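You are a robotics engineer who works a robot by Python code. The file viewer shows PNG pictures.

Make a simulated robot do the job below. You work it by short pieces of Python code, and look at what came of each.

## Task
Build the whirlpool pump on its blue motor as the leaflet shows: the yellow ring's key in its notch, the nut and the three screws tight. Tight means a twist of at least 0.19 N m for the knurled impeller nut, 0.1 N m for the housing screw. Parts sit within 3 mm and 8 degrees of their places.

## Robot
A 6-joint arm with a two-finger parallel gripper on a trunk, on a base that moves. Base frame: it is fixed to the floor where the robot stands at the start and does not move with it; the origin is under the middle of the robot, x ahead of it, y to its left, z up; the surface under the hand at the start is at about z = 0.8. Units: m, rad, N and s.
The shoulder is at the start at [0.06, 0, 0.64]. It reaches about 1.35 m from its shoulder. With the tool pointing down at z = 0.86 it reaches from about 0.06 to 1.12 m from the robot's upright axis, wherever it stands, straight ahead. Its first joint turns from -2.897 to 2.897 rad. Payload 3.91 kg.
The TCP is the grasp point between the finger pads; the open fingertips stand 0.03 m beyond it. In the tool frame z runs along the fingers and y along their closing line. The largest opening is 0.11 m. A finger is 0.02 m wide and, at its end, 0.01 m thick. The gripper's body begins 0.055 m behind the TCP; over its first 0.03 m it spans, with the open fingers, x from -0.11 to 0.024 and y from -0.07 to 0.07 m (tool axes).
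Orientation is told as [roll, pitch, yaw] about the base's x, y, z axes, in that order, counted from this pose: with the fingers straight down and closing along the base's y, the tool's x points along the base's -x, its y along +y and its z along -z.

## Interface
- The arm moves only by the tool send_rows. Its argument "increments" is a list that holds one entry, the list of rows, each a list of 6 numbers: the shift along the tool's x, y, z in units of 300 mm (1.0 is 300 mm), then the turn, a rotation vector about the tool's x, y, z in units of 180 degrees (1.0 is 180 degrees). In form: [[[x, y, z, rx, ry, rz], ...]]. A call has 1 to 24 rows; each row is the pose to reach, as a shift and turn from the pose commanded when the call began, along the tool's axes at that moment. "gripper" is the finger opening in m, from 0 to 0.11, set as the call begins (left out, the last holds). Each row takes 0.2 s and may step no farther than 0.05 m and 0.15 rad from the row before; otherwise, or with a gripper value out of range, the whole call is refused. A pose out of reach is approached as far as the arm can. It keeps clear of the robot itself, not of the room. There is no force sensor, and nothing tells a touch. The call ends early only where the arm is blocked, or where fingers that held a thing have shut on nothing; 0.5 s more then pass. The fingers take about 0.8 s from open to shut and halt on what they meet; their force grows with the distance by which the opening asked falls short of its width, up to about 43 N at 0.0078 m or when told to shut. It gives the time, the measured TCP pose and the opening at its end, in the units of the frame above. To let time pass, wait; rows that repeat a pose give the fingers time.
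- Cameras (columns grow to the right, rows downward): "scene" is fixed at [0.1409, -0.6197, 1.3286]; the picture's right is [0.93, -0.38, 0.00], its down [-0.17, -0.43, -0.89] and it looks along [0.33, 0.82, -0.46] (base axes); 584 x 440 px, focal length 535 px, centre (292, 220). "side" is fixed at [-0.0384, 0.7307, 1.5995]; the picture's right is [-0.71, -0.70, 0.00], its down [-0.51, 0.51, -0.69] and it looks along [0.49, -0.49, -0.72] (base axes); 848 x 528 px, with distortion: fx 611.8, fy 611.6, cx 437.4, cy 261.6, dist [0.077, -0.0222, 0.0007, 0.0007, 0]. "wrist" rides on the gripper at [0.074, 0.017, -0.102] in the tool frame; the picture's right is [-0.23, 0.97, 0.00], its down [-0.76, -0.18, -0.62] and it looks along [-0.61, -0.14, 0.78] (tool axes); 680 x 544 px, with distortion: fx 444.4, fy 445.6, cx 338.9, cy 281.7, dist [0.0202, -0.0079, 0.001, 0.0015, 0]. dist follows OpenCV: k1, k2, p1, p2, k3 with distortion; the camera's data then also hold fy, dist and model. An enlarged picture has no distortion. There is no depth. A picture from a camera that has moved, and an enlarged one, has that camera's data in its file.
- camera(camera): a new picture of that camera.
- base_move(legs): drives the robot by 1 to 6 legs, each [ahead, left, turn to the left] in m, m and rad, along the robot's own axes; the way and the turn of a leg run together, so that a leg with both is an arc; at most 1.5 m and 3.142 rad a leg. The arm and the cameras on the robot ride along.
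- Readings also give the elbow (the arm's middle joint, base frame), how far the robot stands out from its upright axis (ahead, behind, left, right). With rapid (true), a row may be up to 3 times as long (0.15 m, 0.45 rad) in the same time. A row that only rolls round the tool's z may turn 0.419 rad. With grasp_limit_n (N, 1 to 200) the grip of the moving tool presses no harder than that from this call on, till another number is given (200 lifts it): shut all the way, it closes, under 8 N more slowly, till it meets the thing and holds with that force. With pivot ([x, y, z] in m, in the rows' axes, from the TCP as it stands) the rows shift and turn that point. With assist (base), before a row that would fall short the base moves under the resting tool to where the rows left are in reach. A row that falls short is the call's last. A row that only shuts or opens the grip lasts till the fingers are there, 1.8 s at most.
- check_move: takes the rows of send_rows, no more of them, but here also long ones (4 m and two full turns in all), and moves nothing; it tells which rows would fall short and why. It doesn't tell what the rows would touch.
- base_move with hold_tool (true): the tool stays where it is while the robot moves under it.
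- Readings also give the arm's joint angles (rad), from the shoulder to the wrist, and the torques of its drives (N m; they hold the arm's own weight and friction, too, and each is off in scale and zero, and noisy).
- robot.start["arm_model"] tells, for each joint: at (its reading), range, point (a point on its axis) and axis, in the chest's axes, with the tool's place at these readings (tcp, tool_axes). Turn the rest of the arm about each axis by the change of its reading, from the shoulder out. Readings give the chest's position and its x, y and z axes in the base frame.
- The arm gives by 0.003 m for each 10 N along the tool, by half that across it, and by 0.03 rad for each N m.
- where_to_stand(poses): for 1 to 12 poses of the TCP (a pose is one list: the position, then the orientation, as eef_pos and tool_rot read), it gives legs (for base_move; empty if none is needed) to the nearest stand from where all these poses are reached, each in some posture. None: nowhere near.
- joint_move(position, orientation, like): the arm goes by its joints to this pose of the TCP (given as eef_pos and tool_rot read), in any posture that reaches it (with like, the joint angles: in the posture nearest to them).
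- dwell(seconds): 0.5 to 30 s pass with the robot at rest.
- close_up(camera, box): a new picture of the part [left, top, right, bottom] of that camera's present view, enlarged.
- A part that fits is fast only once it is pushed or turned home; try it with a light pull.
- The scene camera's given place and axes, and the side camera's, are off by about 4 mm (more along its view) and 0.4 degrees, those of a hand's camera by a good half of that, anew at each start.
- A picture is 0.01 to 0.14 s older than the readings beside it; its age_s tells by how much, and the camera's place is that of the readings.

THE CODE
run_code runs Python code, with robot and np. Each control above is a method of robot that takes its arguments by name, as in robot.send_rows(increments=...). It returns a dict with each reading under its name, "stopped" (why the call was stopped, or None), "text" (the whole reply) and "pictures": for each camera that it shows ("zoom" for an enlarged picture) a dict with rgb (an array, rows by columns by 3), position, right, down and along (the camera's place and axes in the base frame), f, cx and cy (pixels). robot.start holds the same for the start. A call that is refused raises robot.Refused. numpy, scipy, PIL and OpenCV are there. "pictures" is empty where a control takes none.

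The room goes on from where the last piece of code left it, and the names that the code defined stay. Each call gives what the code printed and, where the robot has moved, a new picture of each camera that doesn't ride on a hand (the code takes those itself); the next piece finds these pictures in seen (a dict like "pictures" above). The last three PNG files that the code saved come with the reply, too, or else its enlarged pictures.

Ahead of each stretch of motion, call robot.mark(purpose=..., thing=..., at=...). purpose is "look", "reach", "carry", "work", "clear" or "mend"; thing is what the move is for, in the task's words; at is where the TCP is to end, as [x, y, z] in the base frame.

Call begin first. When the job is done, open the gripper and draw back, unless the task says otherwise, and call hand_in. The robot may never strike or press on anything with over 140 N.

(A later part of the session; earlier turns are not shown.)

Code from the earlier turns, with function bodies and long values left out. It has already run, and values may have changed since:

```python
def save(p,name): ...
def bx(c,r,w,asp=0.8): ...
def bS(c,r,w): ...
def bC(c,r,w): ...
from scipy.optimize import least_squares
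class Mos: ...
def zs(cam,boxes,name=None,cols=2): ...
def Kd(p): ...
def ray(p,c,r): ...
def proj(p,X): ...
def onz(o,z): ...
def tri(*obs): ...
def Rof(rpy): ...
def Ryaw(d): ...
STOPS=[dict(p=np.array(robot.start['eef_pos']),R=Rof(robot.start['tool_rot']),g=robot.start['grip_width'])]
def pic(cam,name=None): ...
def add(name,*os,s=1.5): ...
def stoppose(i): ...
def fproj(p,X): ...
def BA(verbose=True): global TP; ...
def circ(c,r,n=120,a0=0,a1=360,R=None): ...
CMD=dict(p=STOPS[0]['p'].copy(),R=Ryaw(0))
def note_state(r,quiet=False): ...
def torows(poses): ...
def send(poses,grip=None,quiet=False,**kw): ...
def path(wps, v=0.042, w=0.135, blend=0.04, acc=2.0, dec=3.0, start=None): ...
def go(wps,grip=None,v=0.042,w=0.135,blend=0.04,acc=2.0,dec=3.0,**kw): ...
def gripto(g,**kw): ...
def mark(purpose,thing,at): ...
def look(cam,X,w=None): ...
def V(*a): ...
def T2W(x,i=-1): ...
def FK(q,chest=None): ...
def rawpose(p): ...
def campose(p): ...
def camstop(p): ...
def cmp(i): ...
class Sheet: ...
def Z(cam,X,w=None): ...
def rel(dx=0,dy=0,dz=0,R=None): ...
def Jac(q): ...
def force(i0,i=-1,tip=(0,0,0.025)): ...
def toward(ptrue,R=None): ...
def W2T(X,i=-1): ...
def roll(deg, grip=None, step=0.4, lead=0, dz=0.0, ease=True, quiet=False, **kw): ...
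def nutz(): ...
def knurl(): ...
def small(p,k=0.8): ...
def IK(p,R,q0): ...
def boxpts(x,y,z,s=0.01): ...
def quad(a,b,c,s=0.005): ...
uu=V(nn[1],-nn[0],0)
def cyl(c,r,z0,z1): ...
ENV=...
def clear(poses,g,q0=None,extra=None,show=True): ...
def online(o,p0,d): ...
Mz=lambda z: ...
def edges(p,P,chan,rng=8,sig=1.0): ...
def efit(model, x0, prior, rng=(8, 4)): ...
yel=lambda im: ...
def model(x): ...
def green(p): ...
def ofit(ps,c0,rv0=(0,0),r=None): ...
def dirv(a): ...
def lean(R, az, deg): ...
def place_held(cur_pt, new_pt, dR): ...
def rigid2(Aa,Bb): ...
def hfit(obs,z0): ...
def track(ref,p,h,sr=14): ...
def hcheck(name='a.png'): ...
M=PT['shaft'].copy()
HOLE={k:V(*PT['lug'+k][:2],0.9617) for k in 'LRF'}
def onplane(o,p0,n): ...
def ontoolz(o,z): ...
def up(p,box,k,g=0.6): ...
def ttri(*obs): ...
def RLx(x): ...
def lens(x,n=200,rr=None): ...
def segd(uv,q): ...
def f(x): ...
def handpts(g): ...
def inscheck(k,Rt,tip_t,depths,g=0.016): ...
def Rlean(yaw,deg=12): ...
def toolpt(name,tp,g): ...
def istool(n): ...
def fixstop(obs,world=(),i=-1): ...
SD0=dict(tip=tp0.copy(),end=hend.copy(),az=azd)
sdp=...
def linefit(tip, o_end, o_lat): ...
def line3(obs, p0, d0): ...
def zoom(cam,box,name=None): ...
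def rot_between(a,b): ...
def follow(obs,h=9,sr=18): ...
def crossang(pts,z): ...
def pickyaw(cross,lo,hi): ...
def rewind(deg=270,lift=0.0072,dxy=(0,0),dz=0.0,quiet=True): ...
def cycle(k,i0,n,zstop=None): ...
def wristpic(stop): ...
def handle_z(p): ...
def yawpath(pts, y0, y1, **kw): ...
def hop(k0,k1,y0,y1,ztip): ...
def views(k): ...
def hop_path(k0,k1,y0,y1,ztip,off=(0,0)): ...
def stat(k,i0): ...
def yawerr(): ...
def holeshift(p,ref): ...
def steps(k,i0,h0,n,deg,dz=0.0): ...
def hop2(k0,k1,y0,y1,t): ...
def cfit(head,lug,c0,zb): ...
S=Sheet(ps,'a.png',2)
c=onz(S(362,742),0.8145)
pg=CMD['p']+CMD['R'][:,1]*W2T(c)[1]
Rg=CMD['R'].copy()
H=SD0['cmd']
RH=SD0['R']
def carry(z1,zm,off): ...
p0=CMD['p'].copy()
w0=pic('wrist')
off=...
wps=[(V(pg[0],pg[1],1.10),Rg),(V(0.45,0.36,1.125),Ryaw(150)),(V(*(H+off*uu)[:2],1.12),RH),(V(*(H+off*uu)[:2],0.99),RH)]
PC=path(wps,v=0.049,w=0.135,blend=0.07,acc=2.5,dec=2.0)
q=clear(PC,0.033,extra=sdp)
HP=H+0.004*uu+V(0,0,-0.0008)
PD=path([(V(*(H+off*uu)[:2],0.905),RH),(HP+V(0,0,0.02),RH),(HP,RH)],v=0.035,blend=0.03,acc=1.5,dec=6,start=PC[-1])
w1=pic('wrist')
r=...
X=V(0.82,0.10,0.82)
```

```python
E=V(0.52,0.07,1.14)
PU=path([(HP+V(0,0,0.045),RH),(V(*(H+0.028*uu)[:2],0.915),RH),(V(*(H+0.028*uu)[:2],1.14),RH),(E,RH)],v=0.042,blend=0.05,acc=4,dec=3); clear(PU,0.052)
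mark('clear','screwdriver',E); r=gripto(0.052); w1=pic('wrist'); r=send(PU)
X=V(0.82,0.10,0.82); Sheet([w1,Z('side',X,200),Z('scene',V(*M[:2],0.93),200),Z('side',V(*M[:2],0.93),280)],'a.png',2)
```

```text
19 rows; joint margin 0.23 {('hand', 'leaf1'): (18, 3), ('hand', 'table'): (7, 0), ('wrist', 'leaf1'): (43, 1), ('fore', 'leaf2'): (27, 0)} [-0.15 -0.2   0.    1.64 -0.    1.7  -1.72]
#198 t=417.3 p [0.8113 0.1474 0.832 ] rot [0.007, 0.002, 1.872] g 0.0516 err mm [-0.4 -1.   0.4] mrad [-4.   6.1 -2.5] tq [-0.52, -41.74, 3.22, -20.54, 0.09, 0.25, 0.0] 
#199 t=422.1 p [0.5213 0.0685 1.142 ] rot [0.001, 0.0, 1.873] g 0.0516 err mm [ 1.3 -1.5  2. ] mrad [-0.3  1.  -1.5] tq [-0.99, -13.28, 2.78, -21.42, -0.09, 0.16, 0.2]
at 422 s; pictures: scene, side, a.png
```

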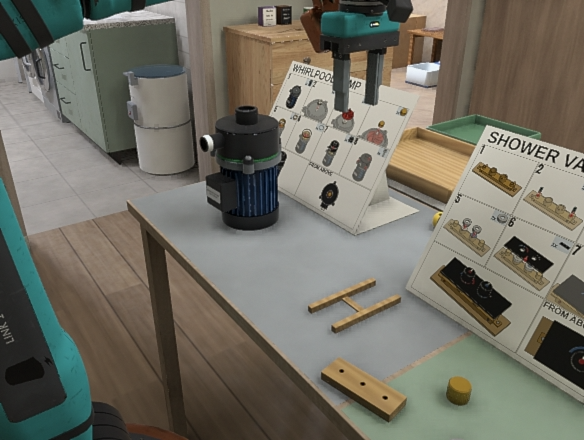

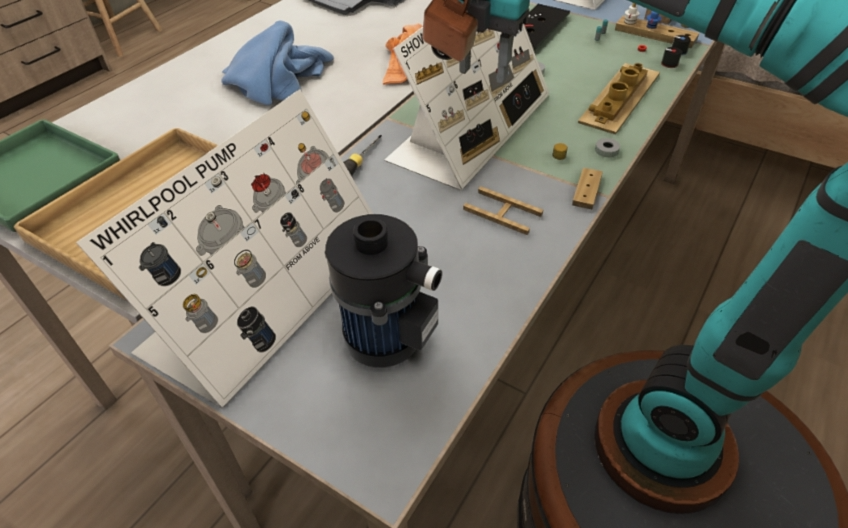

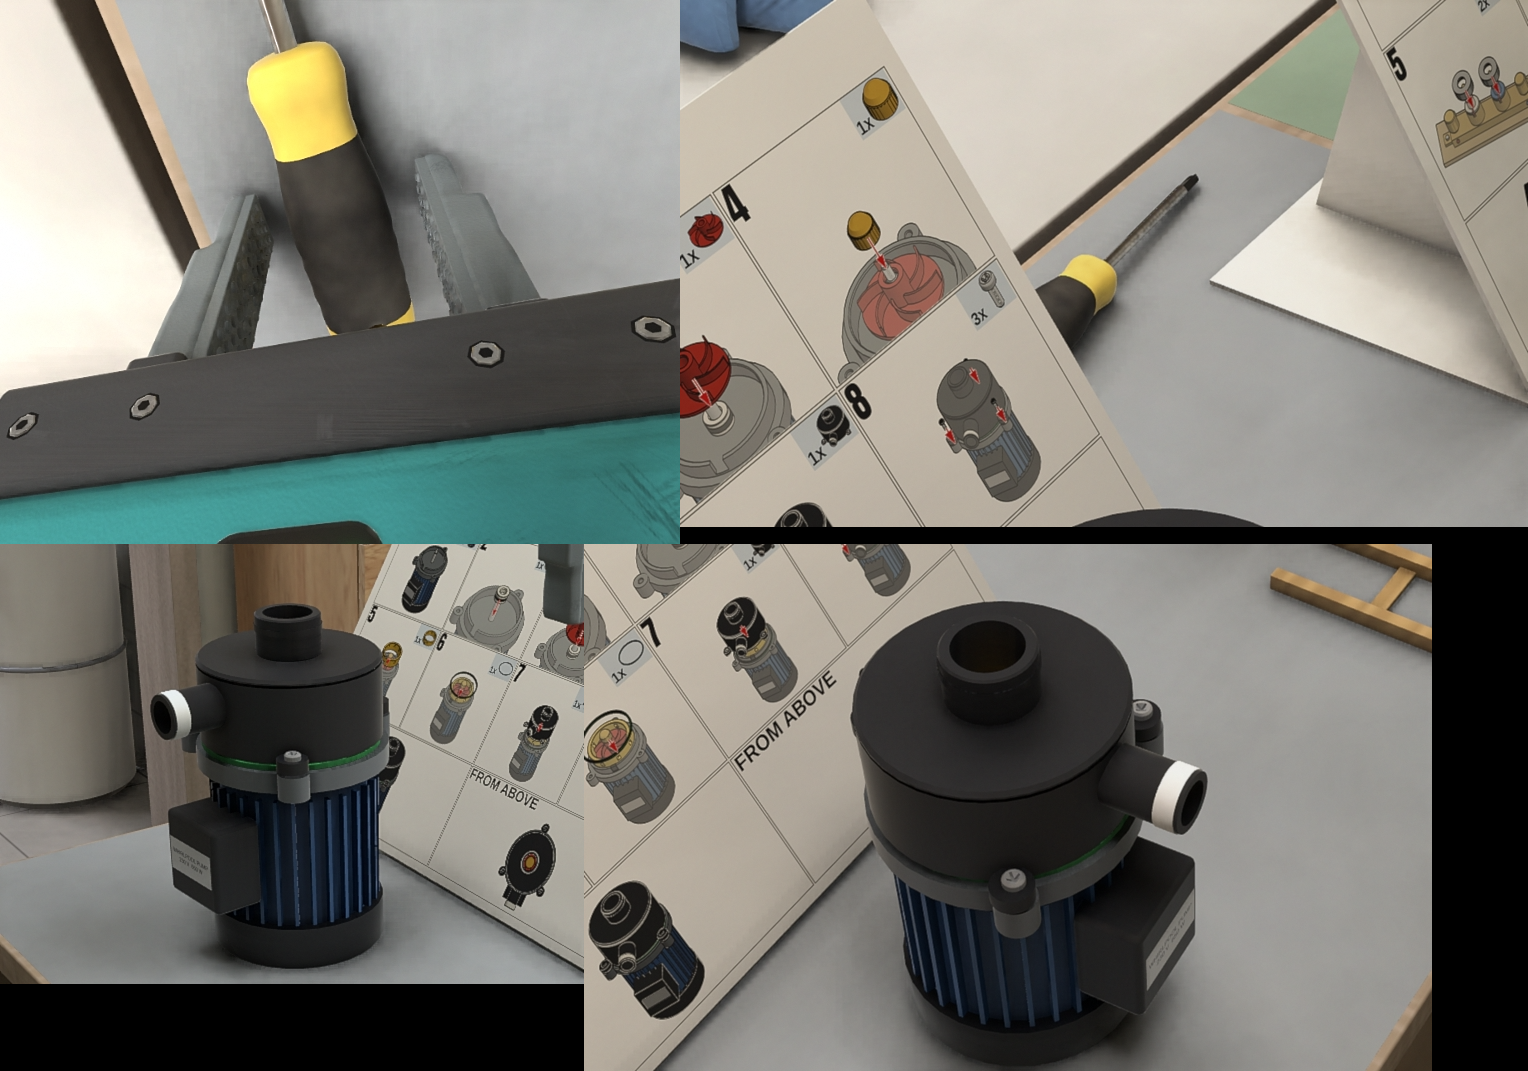

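```python
st_=robot.start['pictures']; print(st_.keys())
a=[dict(st_['side'],stop=0),pic('side'),dict(st_['scene'],stop=0),pic('scene')]
Sheet(a,'a.png',2)
ps=[Z('side',HOLE['L']+V(0,0,0.004),50),Z('side',HOLE['R']+V(0,0,0.004),50)]
ps=[up(p,(424-110,263-100,424+110,263+100),3.5,g=1.0) for p in ps]
Sheet(ps+[Z('scene',V(*M[:2],0.965),100),Z('side',V(*M[:2],0.965),150)],'b.png',2)
```

```text
dict_keys(['scene', 'wrist', 'side'])
at 422 s; pictures: a.png, b.png
```

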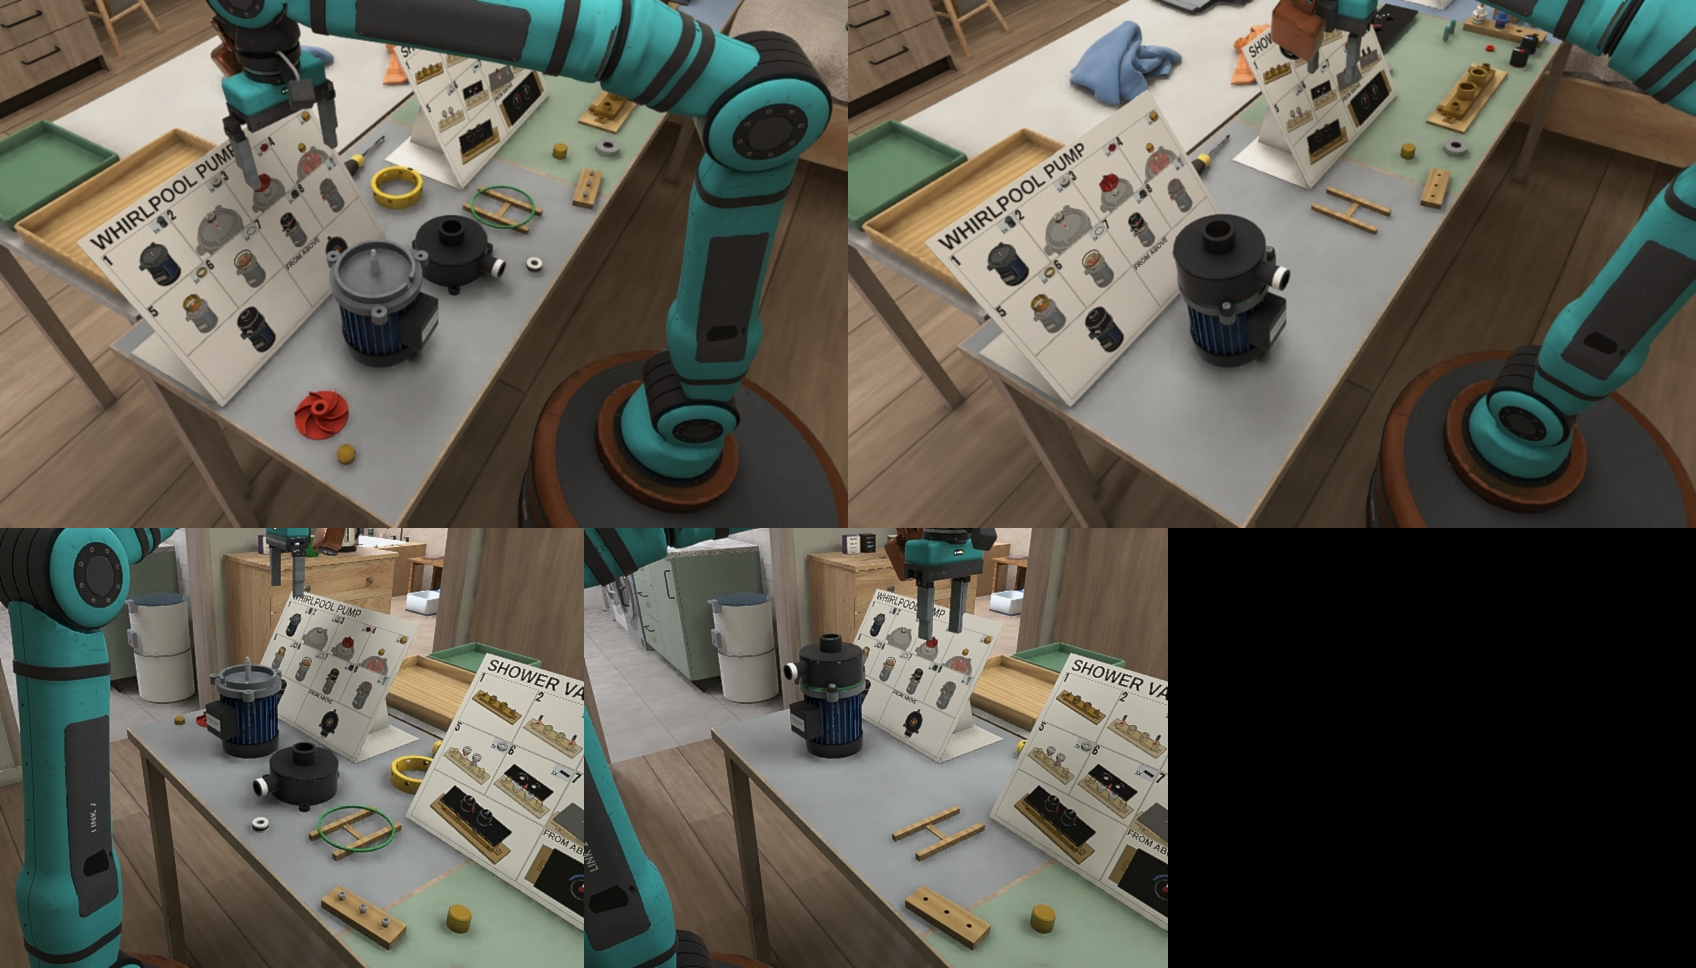

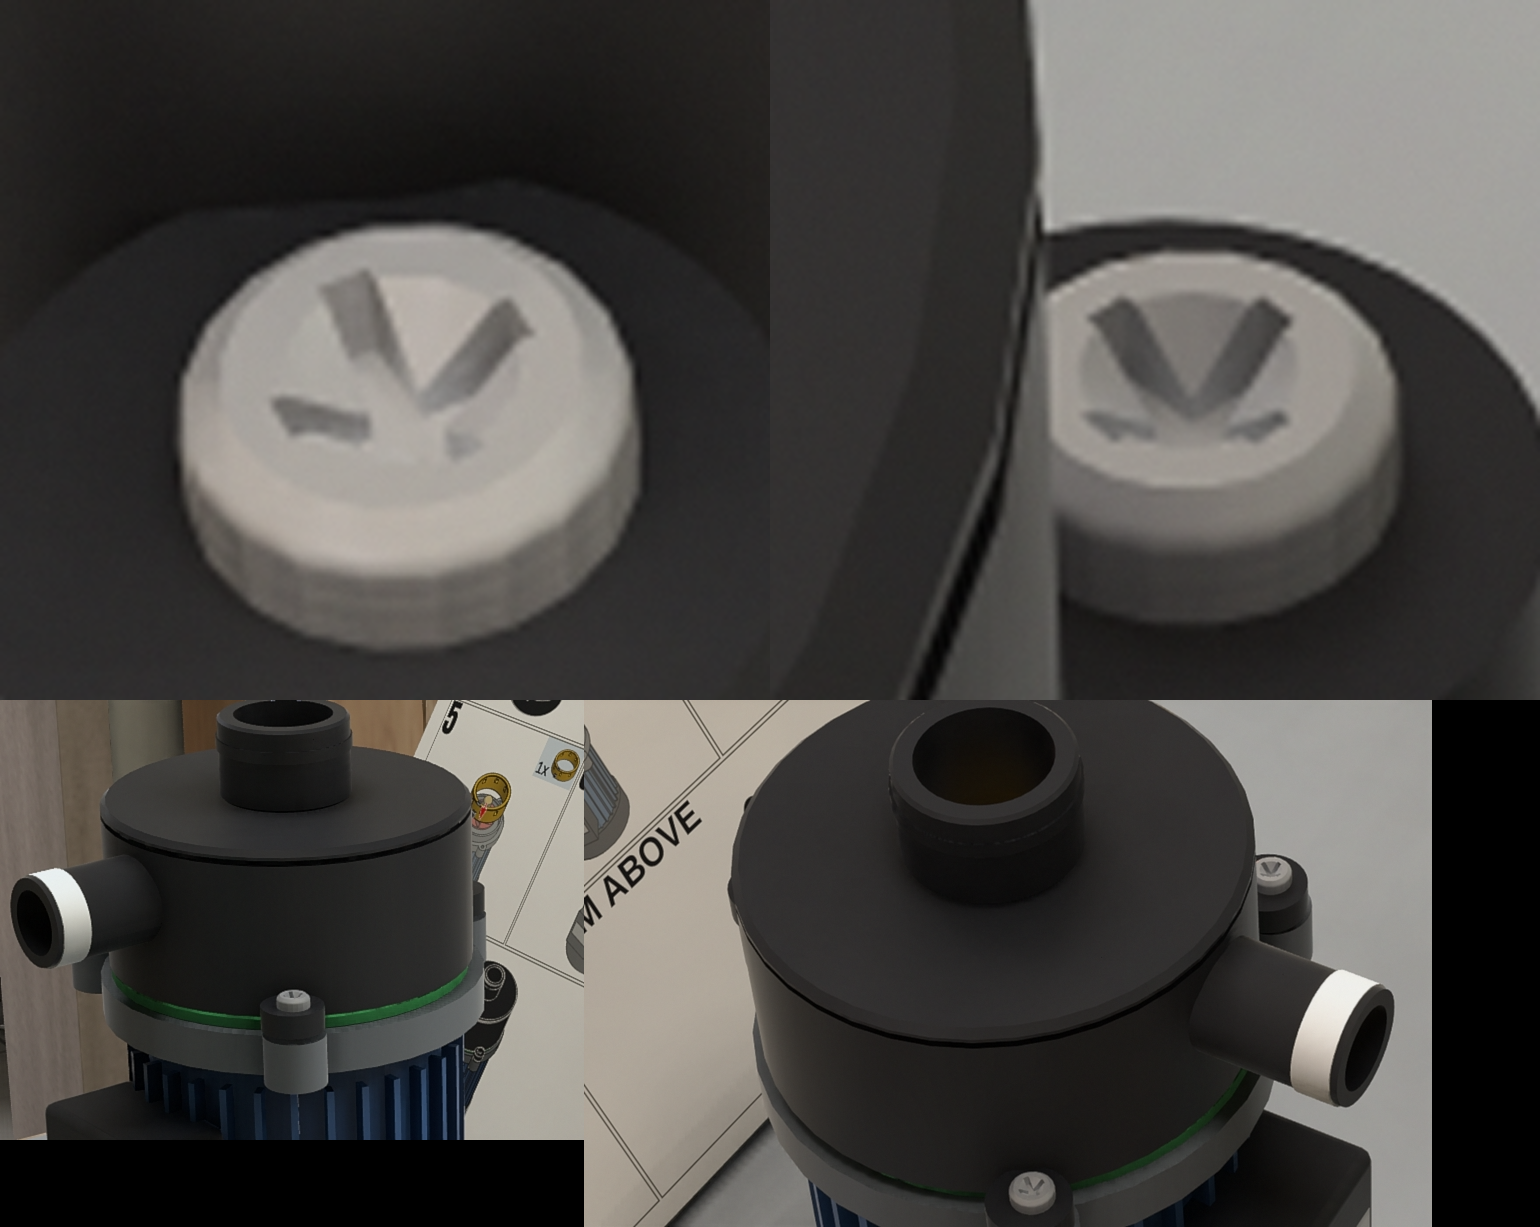

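```python
ps=[up(Z('scene',V(*M[:2],0.945),76),(0,60,584,380),2,g=0.6),up(Z('side',V(*M[:2],0.925),115),(40,60,808,480),1.5,g=0.6)]
S=Sheet(ps,'a.png',1)
```

```text
at 422 s; pictures: a.png
```

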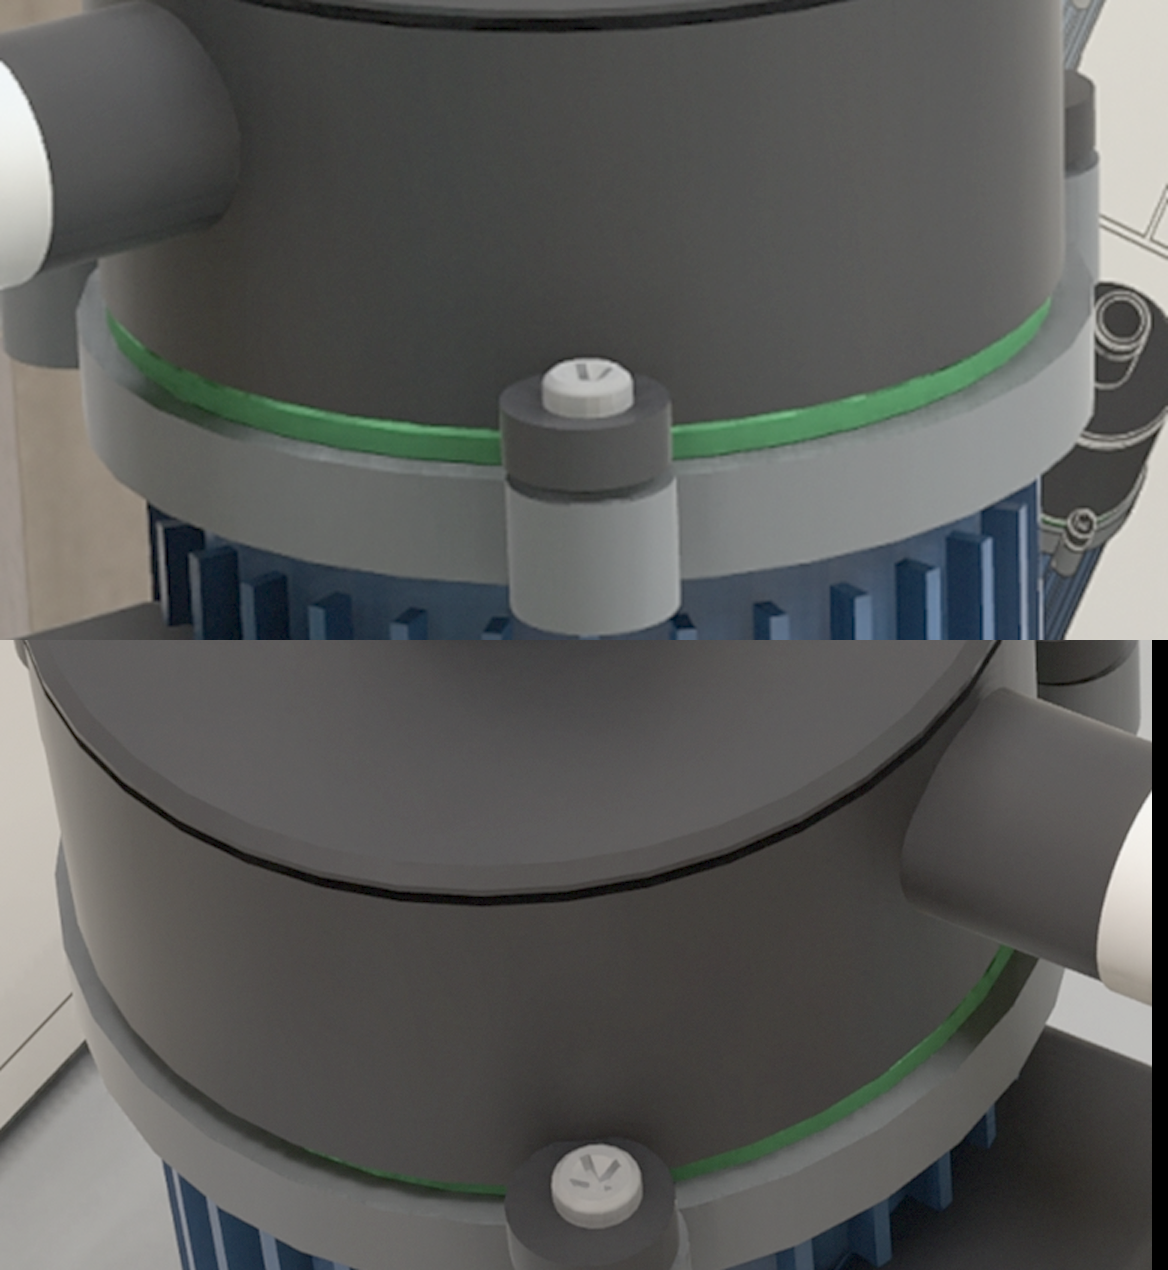

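```python
zf=0.9503
ring=[[(125,358),(200,415),(300,445),(400,460),(480,464),(700,458),(800,442),(900,415),(1000,369),(1042,328)],[(350,1167),(450,1191),(700,1174),(800,1138),(900,1082),(980,1003)]]
fl=[[(100,362),(200,436),(300,461),(400,474),(480,477),(700,470),(800,455),(900,429),(1000,385),(1080,315)],[(150,1106),(250,1174),(350,1208),(450,1226),(720,1204),(800,1174),(900,1119),(1000,1025)]]
hs=[[(125,330),(200,378),(300,408),(400,424),(480,429),(700,424),(800,408),(900,383),(1000,339)],[(150,1050),(250,1121),(350,1161),(450,1181),(700,1161),(800,1123),(900,1064),(980,986)]]
def f(x):
    o=[]
    for k in (0,1):
        c=x[2*k:2*k+2]
        for pts,d,rr in ((fl[k],V(0,0,0)[:2],x[4]),(ring[k],x[5:7],x[7]),):
            o+=[np.linalg.norm(onz(S(*u),zf)[:2]-c-d)-rr for u in pts]
        o+=[np.linalg.norm(onz(S(*u),zf+0.004)[:2]-c-x[8:10])-x[10] for u in hs[k]]
    return 1000*np.array(o)
s=least_squares(f,[*M[:2],*M[:2],0.066,0,0,0.061,0,0,0.062],x_scale=0.001); x=1000*s.x
print('ring offset mm',np.round(x[5:7],1),'housing',np.round(x[8:10],1),'radii',np.round(x[[4,7,10]],1),'rms',s.fun.std())
```

```text
ring offset mm [-0.1 -1.3] housing [0.8 0.9] radii [66.9 62.  62.7] rms 0.5428472246219169
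at 422 s; pictures: none, as the robot has not moved
```

Request:
hand_in()

```text
Handed in.
```

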